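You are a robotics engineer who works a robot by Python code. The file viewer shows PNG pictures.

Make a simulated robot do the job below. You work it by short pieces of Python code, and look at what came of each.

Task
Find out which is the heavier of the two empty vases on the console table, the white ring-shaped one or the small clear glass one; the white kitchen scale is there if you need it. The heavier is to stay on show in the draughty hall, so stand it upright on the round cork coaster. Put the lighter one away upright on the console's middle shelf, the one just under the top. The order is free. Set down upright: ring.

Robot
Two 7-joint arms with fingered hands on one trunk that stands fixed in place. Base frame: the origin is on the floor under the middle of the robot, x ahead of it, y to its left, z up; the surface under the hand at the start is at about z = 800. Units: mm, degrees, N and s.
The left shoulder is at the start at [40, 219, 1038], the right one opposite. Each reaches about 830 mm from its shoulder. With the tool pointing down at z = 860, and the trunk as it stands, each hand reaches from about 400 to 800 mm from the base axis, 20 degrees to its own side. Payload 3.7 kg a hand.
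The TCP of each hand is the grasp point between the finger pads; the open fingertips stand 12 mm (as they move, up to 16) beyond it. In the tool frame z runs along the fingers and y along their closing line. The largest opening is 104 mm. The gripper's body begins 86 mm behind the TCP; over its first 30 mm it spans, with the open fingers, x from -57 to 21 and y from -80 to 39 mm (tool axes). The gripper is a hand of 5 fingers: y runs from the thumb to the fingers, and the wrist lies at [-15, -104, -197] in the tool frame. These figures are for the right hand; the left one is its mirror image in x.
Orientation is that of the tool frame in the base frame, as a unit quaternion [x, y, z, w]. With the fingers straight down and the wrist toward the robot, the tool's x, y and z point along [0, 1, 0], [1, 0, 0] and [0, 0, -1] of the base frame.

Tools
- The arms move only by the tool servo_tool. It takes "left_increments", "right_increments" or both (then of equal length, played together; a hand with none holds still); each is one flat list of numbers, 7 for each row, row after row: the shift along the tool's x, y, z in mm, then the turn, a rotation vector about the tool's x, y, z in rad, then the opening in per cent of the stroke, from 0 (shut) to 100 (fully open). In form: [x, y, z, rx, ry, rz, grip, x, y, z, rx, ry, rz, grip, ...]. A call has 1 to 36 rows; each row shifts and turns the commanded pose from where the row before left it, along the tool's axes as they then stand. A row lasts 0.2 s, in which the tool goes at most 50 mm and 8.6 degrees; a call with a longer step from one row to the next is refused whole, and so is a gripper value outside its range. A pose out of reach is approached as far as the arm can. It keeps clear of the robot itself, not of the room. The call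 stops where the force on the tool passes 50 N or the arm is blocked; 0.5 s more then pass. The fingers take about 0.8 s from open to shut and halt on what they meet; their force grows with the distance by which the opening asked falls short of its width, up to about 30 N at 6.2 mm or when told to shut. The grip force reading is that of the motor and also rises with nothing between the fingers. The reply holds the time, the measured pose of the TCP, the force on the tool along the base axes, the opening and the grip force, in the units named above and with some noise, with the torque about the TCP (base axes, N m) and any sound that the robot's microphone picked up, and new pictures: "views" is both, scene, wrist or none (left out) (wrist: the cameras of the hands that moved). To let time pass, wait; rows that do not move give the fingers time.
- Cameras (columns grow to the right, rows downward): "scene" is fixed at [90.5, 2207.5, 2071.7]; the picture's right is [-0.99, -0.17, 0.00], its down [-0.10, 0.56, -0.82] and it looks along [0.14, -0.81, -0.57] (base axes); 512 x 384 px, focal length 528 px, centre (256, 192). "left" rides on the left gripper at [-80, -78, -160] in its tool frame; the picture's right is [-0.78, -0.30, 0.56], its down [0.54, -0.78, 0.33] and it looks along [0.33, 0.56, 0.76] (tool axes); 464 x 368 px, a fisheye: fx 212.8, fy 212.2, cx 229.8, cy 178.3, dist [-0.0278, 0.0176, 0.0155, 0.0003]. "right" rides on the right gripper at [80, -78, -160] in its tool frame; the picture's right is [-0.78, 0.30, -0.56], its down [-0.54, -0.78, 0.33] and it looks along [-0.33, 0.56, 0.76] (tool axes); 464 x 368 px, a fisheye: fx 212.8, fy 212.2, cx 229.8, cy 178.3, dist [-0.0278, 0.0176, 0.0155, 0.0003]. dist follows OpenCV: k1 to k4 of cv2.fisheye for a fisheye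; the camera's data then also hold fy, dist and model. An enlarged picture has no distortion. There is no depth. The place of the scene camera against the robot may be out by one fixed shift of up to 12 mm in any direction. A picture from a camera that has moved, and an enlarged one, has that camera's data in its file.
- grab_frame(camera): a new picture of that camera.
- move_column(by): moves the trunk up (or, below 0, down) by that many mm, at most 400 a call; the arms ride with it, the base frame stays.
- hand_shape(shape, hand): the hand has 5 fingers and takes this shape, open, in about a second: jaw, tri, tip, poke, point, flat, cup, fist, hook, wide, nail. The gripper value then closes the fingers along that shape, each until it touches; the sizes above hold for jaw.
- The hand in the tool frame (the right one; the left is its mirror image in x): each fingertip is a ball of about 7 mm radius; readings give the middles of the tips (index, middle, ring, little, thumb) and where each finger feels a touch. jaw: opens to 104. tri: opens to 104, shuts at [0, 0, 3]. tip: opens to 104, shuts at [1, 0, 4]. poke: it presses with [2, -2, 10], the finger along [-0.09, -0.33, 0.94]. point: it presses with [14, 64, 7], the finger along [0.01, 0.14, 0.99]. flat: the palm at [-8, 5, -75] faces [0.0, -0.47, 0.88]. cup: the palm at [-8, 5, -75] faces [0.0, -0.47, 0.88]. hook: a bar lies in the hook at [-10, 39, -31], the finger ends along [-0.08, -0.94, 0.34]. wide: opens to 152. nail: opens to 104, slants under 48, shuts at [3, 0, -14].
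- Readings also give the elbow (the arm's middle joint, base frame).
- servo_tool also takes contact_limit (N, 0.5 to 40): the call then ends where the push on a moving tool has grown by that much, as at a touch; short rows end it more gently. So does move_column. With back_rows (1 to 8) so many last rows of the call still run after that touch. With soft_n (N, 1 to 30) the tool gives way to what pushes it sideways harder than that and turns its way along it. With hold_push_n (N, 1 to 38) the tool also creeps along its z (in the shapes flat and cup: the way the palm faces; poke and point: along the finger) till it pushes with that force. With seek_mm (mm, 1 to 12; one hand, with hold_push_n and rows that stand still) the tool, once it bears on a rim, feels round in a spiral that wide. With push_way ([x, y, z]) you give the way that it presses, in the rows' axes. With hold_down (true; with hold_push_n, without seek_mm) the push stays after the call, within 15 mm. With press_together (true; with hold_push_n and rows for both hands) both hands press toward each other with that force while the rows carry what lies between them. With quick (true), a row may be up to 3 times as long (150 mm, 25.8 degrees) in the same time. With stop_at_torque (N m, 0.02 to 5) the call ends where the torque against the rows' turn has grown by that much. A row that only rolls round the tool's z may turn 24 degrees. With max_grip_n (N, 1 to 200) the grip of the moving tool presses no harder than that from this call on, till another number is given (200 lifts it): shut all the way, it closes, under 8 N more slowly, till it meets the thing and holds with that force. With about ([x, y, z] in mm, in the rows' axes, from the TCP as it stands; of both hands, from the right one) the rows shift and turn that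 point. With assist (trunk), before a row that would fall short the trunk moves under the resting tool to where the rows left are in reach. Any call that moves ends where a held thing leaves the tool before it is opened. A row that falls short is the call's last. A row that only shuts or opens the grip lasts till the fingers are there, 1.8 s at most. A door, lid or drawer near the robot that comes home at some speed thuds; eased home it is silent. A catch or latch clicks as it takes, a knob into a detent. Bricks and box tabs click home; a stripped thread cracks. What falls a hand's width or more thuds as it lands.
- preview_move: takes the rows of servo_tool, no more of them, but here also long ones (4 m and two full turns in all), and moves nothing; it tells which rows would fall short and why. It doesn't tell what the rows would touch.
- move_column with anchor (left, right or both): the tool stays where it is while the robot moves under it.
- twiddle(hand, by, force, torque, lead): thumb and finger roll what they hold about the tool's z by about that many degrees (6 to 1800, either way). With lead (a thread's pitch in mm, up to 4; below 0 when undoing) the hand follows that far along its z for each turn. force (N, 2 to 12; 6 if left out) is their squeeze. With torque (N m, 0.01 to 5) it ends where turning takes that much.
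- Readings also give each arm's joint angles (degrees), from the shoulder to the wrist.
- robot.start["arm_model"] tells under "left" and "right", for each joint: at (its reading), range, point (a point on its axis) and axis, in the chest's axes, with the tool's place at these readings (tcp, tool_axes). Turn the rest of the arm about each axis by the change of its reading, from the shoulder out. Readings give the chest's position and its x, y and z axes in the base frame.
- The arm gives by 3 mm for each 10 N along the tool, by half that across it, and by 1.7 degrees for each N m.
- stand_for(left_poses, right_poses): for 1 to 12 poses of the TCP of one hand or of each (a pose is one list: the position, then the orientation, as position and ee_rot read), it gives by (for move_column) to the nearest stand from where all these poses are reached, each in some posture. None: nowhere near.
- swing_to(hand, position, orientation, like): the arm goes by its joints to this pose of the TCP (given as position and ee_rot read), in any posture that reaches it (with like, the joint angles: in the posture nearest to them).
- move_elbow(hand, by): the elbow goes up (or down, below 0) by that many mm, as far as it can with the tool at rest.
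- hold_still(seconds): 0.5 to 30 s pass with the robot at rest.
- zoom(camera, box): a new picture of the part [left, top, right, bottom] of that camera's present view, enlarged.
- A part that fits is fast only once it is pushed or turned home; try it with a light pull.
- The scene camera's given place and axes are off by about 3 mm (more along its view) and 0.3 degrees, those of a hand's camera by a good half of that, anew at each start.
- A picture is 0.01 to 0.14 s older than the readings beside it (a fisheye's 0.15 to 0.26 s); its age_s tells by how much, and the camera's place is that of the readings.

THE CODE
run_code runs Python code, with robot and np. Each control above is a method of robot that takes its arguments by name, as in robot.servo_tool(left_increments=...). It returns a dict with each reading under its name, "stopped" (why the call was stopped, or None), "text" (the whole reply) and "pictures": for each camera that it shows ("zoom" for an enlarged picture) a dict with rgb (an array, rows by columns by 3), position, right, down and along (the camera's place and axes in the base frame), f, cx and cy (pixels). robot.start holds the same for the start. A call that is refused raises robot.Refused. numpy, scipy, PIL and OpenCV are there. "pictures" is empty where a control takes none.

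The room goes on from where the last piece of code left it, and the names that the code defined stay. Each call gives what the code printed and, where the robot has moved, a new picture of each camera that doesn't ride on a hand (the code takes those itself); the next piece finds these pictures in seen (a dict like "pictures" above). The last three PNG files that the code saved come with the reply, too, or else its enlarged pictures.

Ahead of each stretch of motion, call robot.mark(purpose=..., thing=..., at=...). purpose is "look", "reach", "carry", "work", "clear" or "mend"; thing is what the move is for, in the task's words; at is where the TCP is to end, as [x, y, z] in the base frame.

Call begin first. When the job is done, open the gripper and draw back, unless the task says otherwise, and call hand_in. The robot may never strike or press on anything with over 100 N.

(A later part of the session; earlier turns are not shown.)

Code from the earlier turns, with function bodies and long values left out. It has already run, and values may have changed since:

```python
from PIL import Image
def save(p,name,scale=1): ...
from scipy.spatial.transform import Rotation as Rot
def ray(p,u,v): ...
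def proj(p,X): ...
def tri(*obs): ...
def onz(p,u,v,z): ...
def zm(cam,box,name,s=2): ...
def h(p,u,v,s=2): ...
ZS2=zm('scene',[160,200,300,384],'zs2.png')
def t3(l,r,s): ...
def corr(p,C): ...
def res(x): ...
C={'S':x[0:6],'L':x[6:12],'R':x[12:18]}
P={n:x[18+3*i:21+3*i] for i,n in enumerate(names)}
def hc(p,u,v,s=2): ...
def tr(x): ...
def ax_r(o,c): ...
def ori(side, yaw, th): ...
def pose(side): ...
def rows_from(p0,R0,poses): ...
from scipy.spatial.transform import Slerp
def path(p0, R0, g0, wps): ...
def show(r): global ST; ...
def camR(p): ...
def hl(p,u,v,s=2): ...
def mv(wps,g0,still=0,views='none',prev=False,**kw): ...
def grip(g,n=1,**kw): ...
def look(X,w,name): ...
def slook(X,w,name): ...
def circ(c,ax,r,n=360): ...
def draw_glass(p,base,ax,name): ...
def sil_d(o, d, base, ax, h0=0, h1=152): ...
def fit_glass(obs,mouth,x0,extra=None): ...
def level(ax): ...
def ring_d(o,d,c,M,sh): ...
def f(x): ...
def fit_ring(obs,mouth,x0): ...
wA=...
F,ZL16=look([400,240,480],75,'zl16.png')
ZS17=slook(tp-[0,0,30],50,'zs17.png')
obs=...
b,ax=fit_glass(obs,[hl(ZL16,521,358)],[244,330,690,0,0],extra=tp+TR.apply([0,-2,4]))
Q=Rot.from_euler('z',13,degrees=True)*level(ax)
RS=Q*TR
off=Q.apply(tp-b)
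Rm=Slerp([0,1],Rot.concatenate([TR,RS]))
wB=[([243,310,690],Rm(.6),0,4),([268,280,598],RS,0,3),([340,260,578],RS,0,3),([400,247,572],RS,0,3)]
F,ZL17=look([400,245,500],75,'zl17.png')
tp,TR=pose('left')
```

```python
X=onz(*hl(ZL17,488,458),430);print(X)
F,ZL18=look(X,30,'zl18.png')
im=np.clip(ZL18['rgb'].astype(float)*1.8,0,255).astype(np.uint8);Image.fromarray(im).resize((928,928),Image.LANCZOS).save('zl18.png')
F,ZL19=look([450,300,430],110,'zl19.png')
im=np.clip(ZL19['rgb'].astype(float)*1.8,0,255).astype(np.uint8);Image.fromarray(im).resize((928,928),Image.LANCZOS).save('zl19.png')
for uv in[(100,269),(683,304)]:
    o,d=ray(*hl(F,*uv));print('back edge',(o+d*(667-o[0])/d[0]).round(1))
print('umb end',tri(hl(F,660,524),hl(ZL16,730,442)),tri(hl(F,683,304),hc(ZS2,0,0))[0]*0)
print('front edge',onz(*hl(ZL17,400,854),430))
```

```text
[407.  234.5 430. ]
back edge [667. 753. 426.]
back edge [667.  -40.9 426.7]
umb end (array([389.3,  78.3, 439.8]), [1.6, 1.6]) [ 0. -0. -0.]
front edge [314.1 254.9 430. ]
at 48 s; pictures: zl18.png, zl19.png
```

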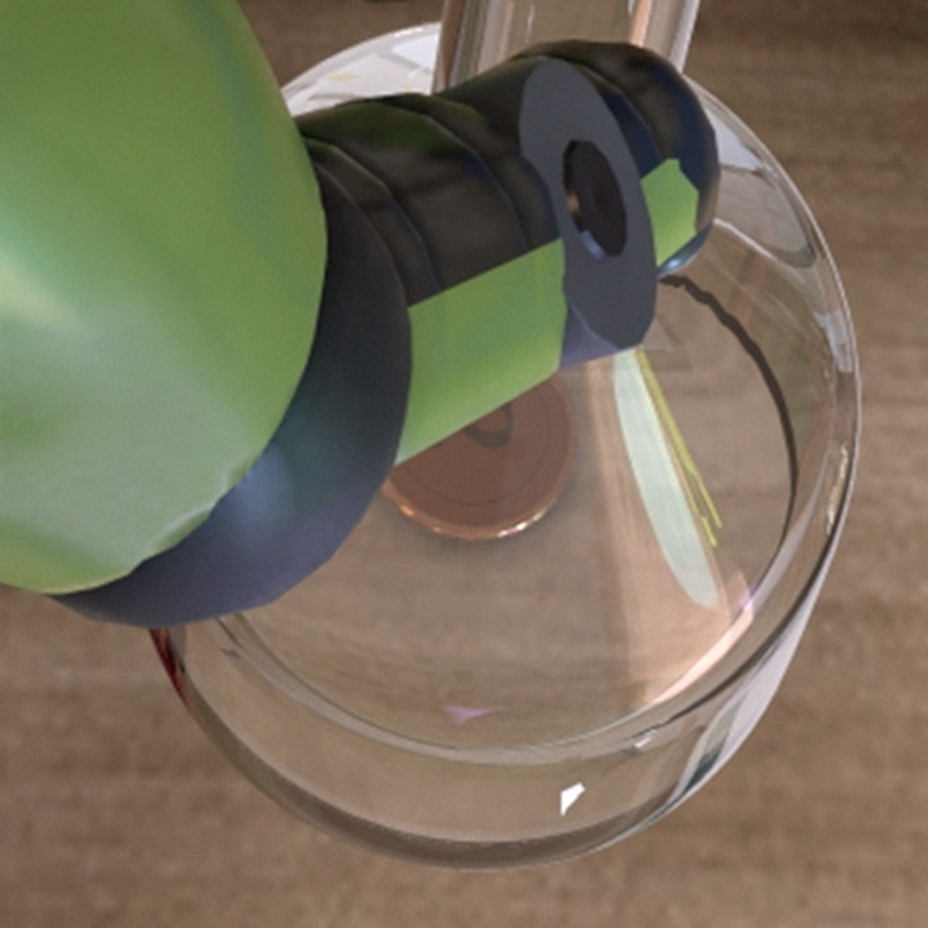

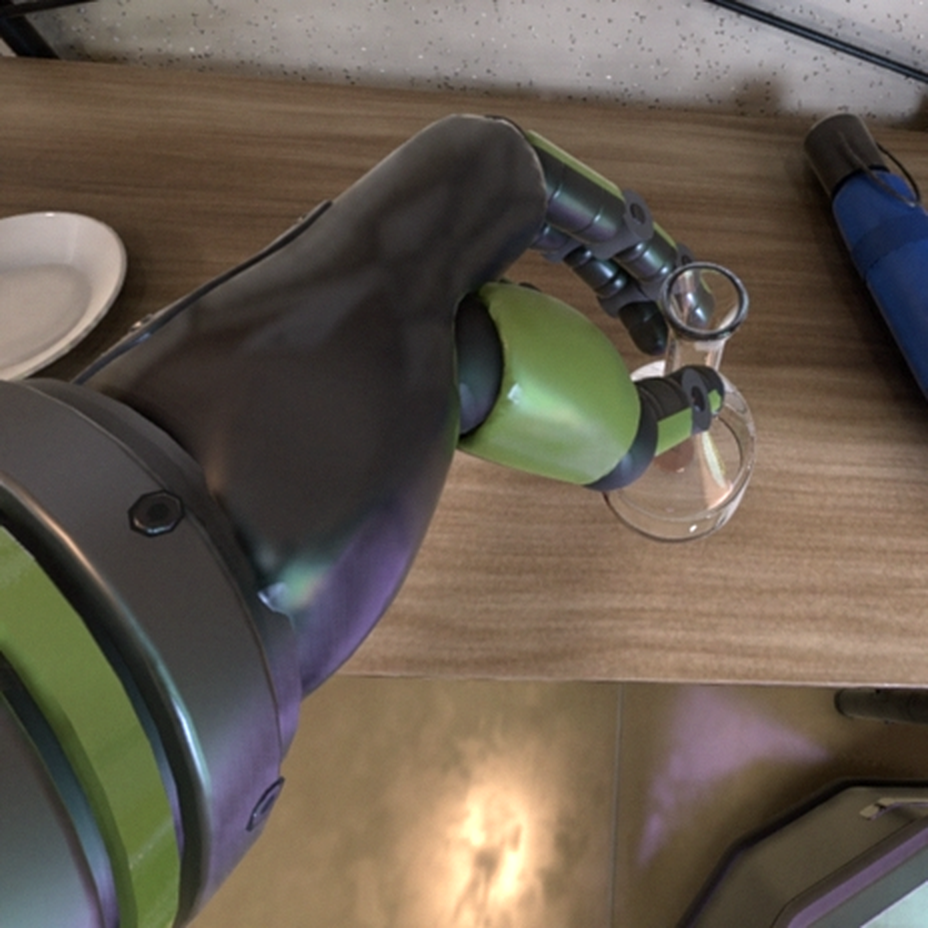

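```python
tp,TR=pose('left')
obs=[hl(ZL18,*uv) for uv in[(152,632),(200,735),(300,822),(420,864),(520,867),(650,826),(745,730),(835,540),(860,390),(830,235),(760,125),(350,42)]]
b,ax=fit_glass(obs,[hl(ZL17,541,193)],[398,243,450,0,0],extra=tp+TR.apply([0,-2,4]))
draw_glass(ZL17,b,ax,'a.png')
Q=level(ax);RS2=Q*TR;off=Q.apply(tp-b);print(off)
SP=np.array([392,170]);tg=np.r_[SP+off[:2],0]
wC=[([tg[0]+1,tg[1]+25,571],RS2,0,3),([tg[0],tg[1],562],RS2,0,2)]
mv(wC+[([tg[0],tg[1],540],RS2,0,2)],0,prev=True)
```

```text
[395.5 237.6 451.1] [1.2 2.8] [-0.2  0.6  0.6  0.2  0.2  0.3 -0.6  0.2  0.   0.5  1.   0.3  0.5  0.5
  0.2  0.7  1.2 -0.4]
[  2.07033606   4.67508808 122.19142403]
every row is in reach
left fingertips at the last pose, as now bent (base frame): [[408.0, 167.0, 542.0], [403.0, 181.0, 532.0], [370.0, 230.0, 575.0], [366.0, 241.0, 571.0], [382.0, 167.0, 537.0]]
at 48 s; pictures: scene, a.png
```

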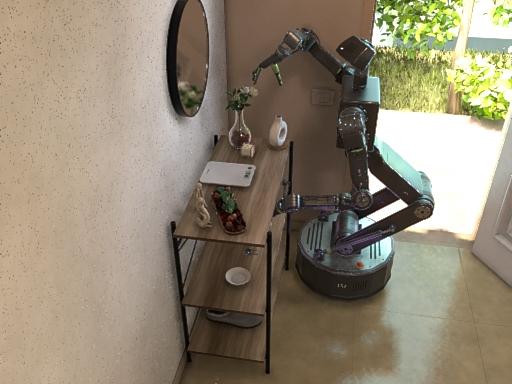

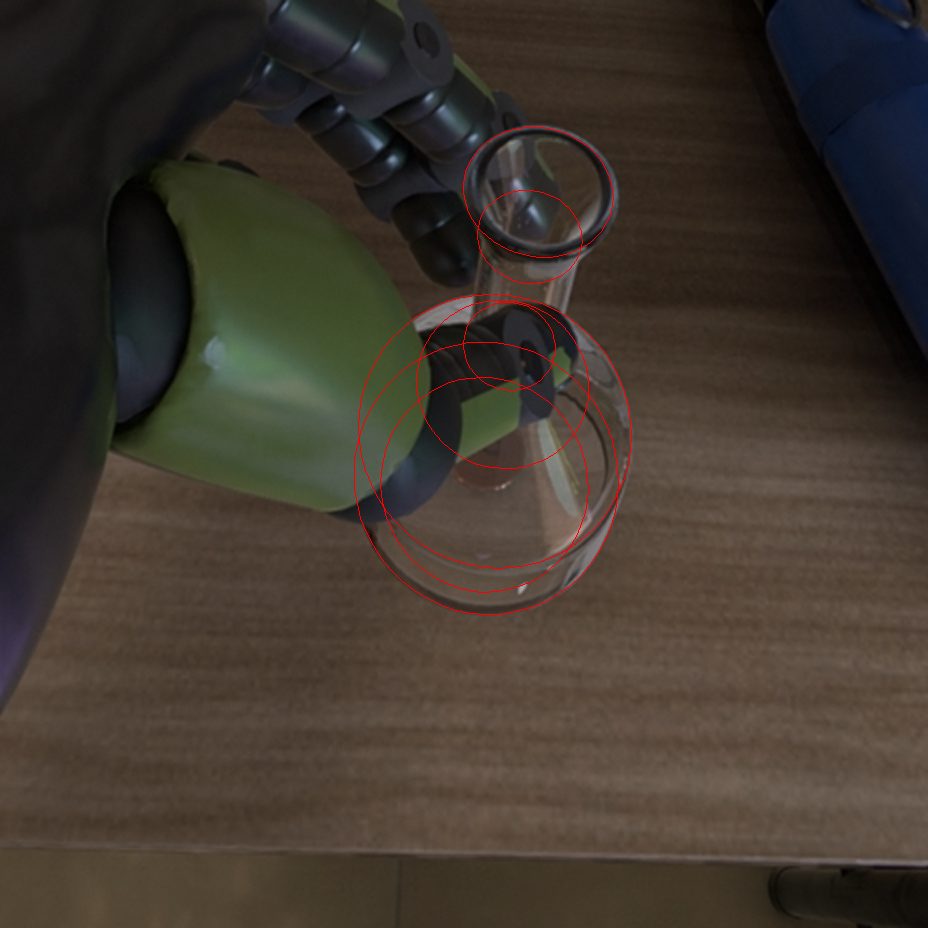

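```python
robot.mark(purpose='carry',thing='small clear glass vase (lighter) onto the middle shelf, beside the coin',at=[float(tg[0]),float(tg[1]),550])
r=mv(wC,0)
r=mv([([tg[0],tg[1],540],RS2,0,9)],0,contact_limit=2.2)
F,ZL20=look([392,172,500],85,'zl20.png')
im=np.clip(ZL20['rgb'].astype(float)*1.6,0,255).astype(np.uint8);Image.fromarray(im).resize((928,928),Image.LANCZOS).save('zl20.png')
```

```text
t 49.6 stopped None
  position [395.6, 173.4, 560.7]
  ee_rot [0.558, 0.76, -0.181, 0.279]
  ft_force [0.1, -0.5, -1.7]
  moment [0.01, 0.02, 0.01]
  gripper_width 7.2
  finger_force 14.0
  fingertips [[-8.9, 9.9, 4.0], [8.9, 8.7, 3.3], [26.3, -5.2, -65.5], [37.1, -6.5, -71.1], [0.2, -14.5, 2.7]]
  joint angles [-19.1, 12.6, -1.4, 106.3, 32.9, -36.4, 24.5]
  elbow [-44.1, 289.9, 738.1]
  right [425.1, 22.2, 1117.7] chest [1.1, 1.5, 1037.6]
  left joints allow a turn about the tool's z of [20.0, -30.0]
  left_touch [[-7.8, 5.6, 4.5], [5.2, 5.9, 9.9], None, None, [-0.9, -10.1, 3.8]]
t 51.2 stopped stopped in row 6 (left hand): the force on the tool changed by as much as was asked; the commanded pose now lies on the row's line, as far along as the tool got
  position [394.0, 172.9, 554.5]
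  ee_rot [0.558, 0.76, -0.18, 0.281]
  ft_force [-0.4, 0.2, -0.1]
  moment [0.01, 0.01, 0.0]
  gripper_width 7.1
  finger_force 14.3
  fingertips [[-8.9, 9.9, 4.0], [10.8, 8.5, 2.6], [26.3, -5.2, -65.5], [37.1, -6.5, -71.1], [0.2, -14.2, 2.2]]
  joint angles [-19.0, 12.9, -1.8, 104.9, 33.7, -35.0, 23.8]
  elbow [-41.9, 289.4, 741.7]
  right [425.0, 22.2, 1117.7] chest [1.1, 1.5, 1037.6]
  left joints allow a turn about the tool's z of [20.0, -30.0]
  stopped in row 6 (left hand) the force on the tool changed by as much as was asked; the commanded pose now lies on the row's line, as far along as the tool got
  left_touch [[-8.5, 7.0, 4.6], [6.2, 6.7, 10.8], None, None, [-0.9, -9.7, 4.4]]
at 51 s; pictures: scene, zl20.png
```

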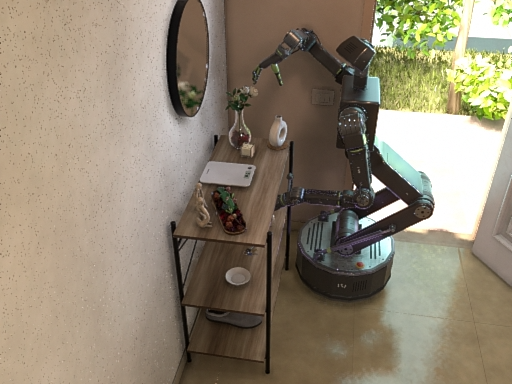

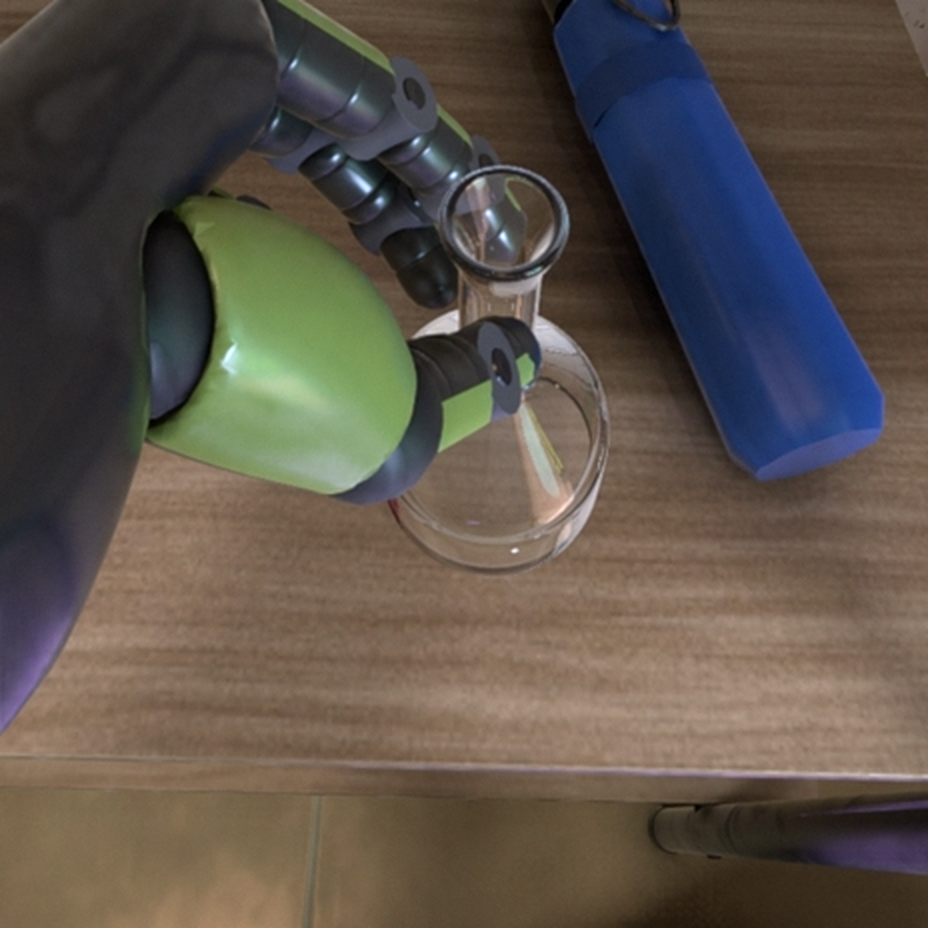

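```python
tp,TR=pose('left')
robot.mark(purpose='clear',thing='small clear glass vase on the middle shelf',at=[245,300,640])
r=mv([(tp,TR,14,1),(tp,TR,24,1),(tp,TR,52,2)],6)
tp,TR=pose('left')
wD=[(tp+[-16,48,14],TR,55,3),([320,275,590],TR,75,3),([245,300,640],TR,100,4)]
mv(wD,52,prev=True)
r=mv(wD,52)
F,ZL21=look([392,170,500],55,'zl21.png');save(F,'l5.png',2)
im=np.clip(ZL21['rgb'].astype(float)*1.5,0,255).astype(np.uint8);Image.fromarray(im).resize((928,928),Image.LANCZOS).save('zl21.png')
ZS19=robot.zoom(camera='scene',box=[170,85,330,260])['pictures']['zoom'];save(ZS19,'zs19.png',2)
```

```text
t 54.4 stopped None
  position [395.8, 172.7, 553.6]
  ee_rot [0.558, 0.76, -0.18, 0.281]
  ft_force [-0.7, -0.3, -0.4]
  moment [0.0, 0.0, 0.0]
  gripper_width 52.1
  finger_force 0.1
  fingertips [[-9.4, 34.0, 4.2], [9.1, 35.0, 3.9], [25.0, -7.6, -56.0], [37.6, -8.5, -61.7], [0.2, -34.7, 3.4]]
  joint angles [-18.9, 12.9, -1.9, 104.7, 33.7, -34.9, 23.8]
  elbow [-41.5, 290.1, 737.6]
  right [424.9, 22.2, 1117.8] chest [1.0, 1.5, 1037.6]
  left joints allow a turn about the tool's z of [20.0, -30.0]
  left_mean force [0.02, -0.22, -0.21]
every row is in reach
left fingertips at the last pose, as now bent (base frame): [[280.0, 303.0, 645.0], [276.0, 316.0, 633.0], [220.0, 351.0, 668.0], [215.0, 363.0, 665.0], [212.0, 288.0, 637.0]]
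t 57.0 stopped None
  position [246.6, 302.6, 638.5]
  ee_rot [0.558, 0.76, -0.18, 0.281]
  ft_force [0.8, 0.2, 0.3]
  moment [0.02, 0.0, -0.02]
  gripper_width 98.1
  finger_force 0.2
  fingertips [[-8.6, 58.5, 3.6], [9.1, 58.5, 4.0], [25.0, -7.6, -56.0], [37.6, -8.5, -61.7], [-0.4, -60.0, 1.0]]
  joint angles [-60.9, 37.6, 20.6, 125.0, 72.4, -19.1, 11.7]
  elbow [-166.6, 417.8, 900.8]
  right [424.4, 23.2, 1117.8] chest [0.2, 1.8, 1037.1]
  left joints allow a turn about the tool's z of [0.0, -90.0]
at 57 s; pictures: scene, l5.png, zl21.png, zs19.png
```

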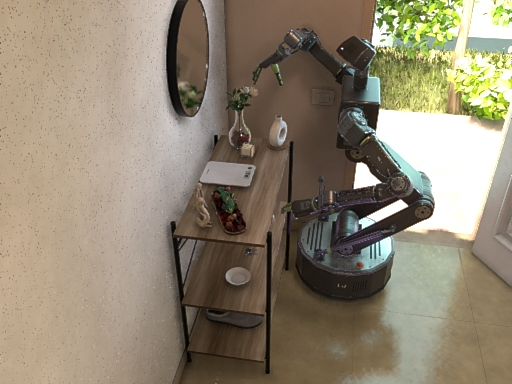

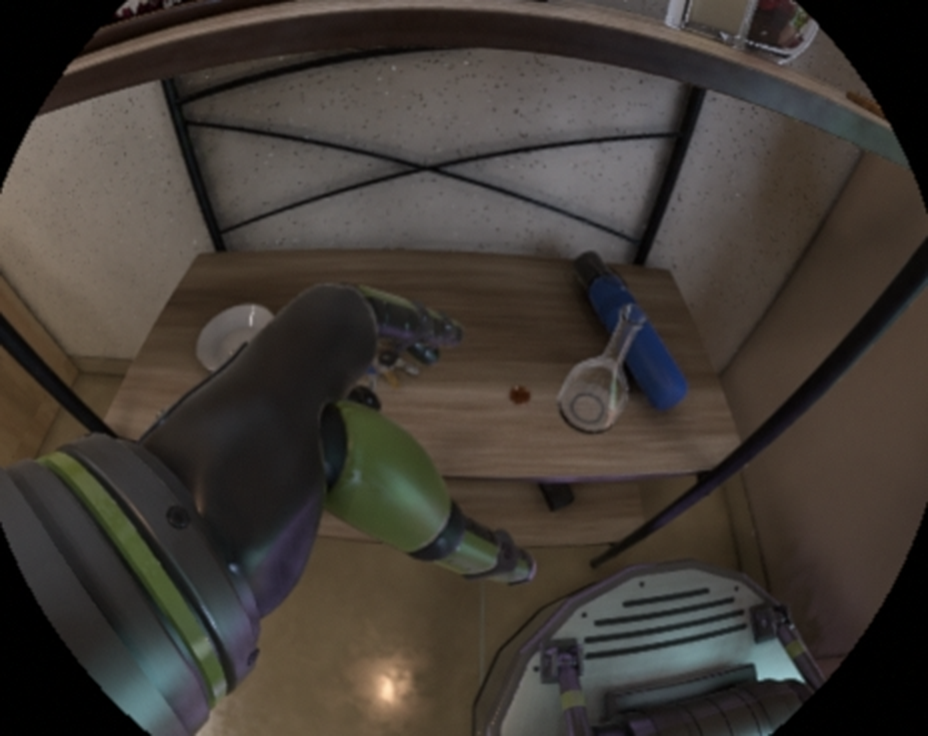

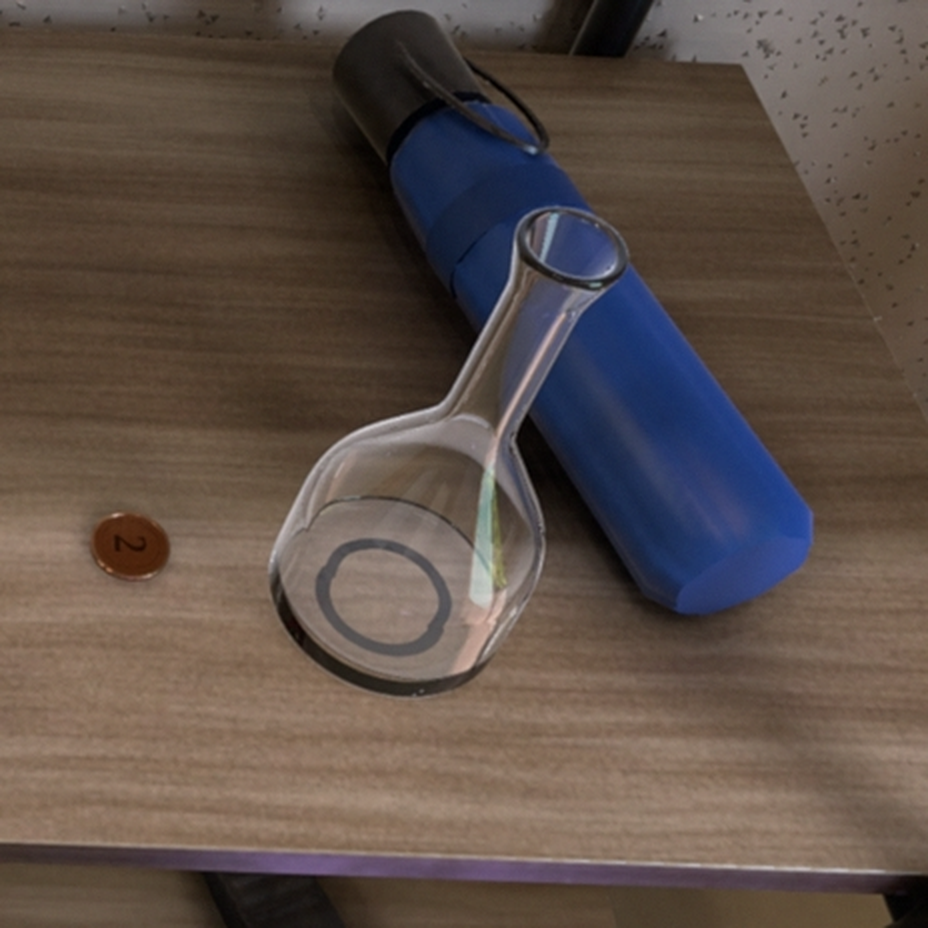

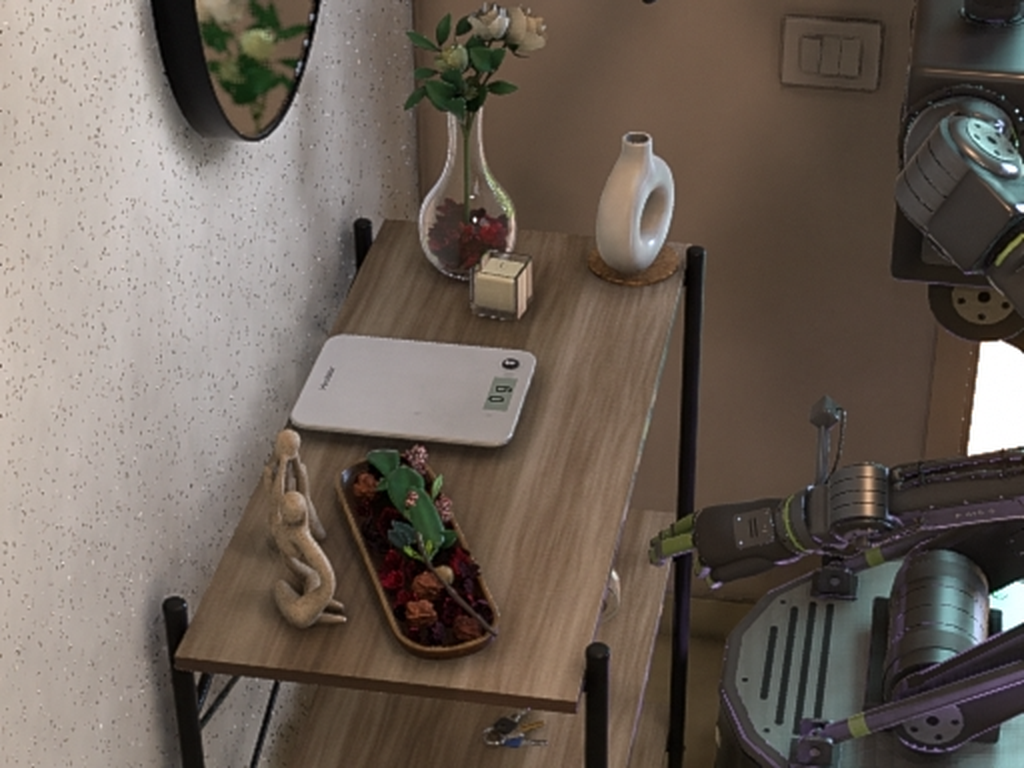

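```python
print('glass mouth',onz(*hl(ZL21,572,249),583),'base',onz(*hl(ZL21,383,597),440),'coin',onz(*hl(ZL21,130,545),433))
ZS19['cam']='S'
print('ring mouth',onz(*hc(ZS19,637,137),955),'coaster',P['coaster'].round())
for n in('wick','T'): print(n,proj(corr(ZS19,C),P[n])*2+.5)
```

```text
glass mouth [389.2 163.7 583. ] base [388.  163.8 440. ] coin [407.2 235.7 433. ]
ring mouth [374.6  15.8 955. ] coaster [372.  21. 808.]
wick [502.37940154 269.99860894]
T [510.96101126 363.76607412]
at 57 s; pictures: none, as the robot has not moved
```

Request:
hand_in()

```text
Handed in.
```

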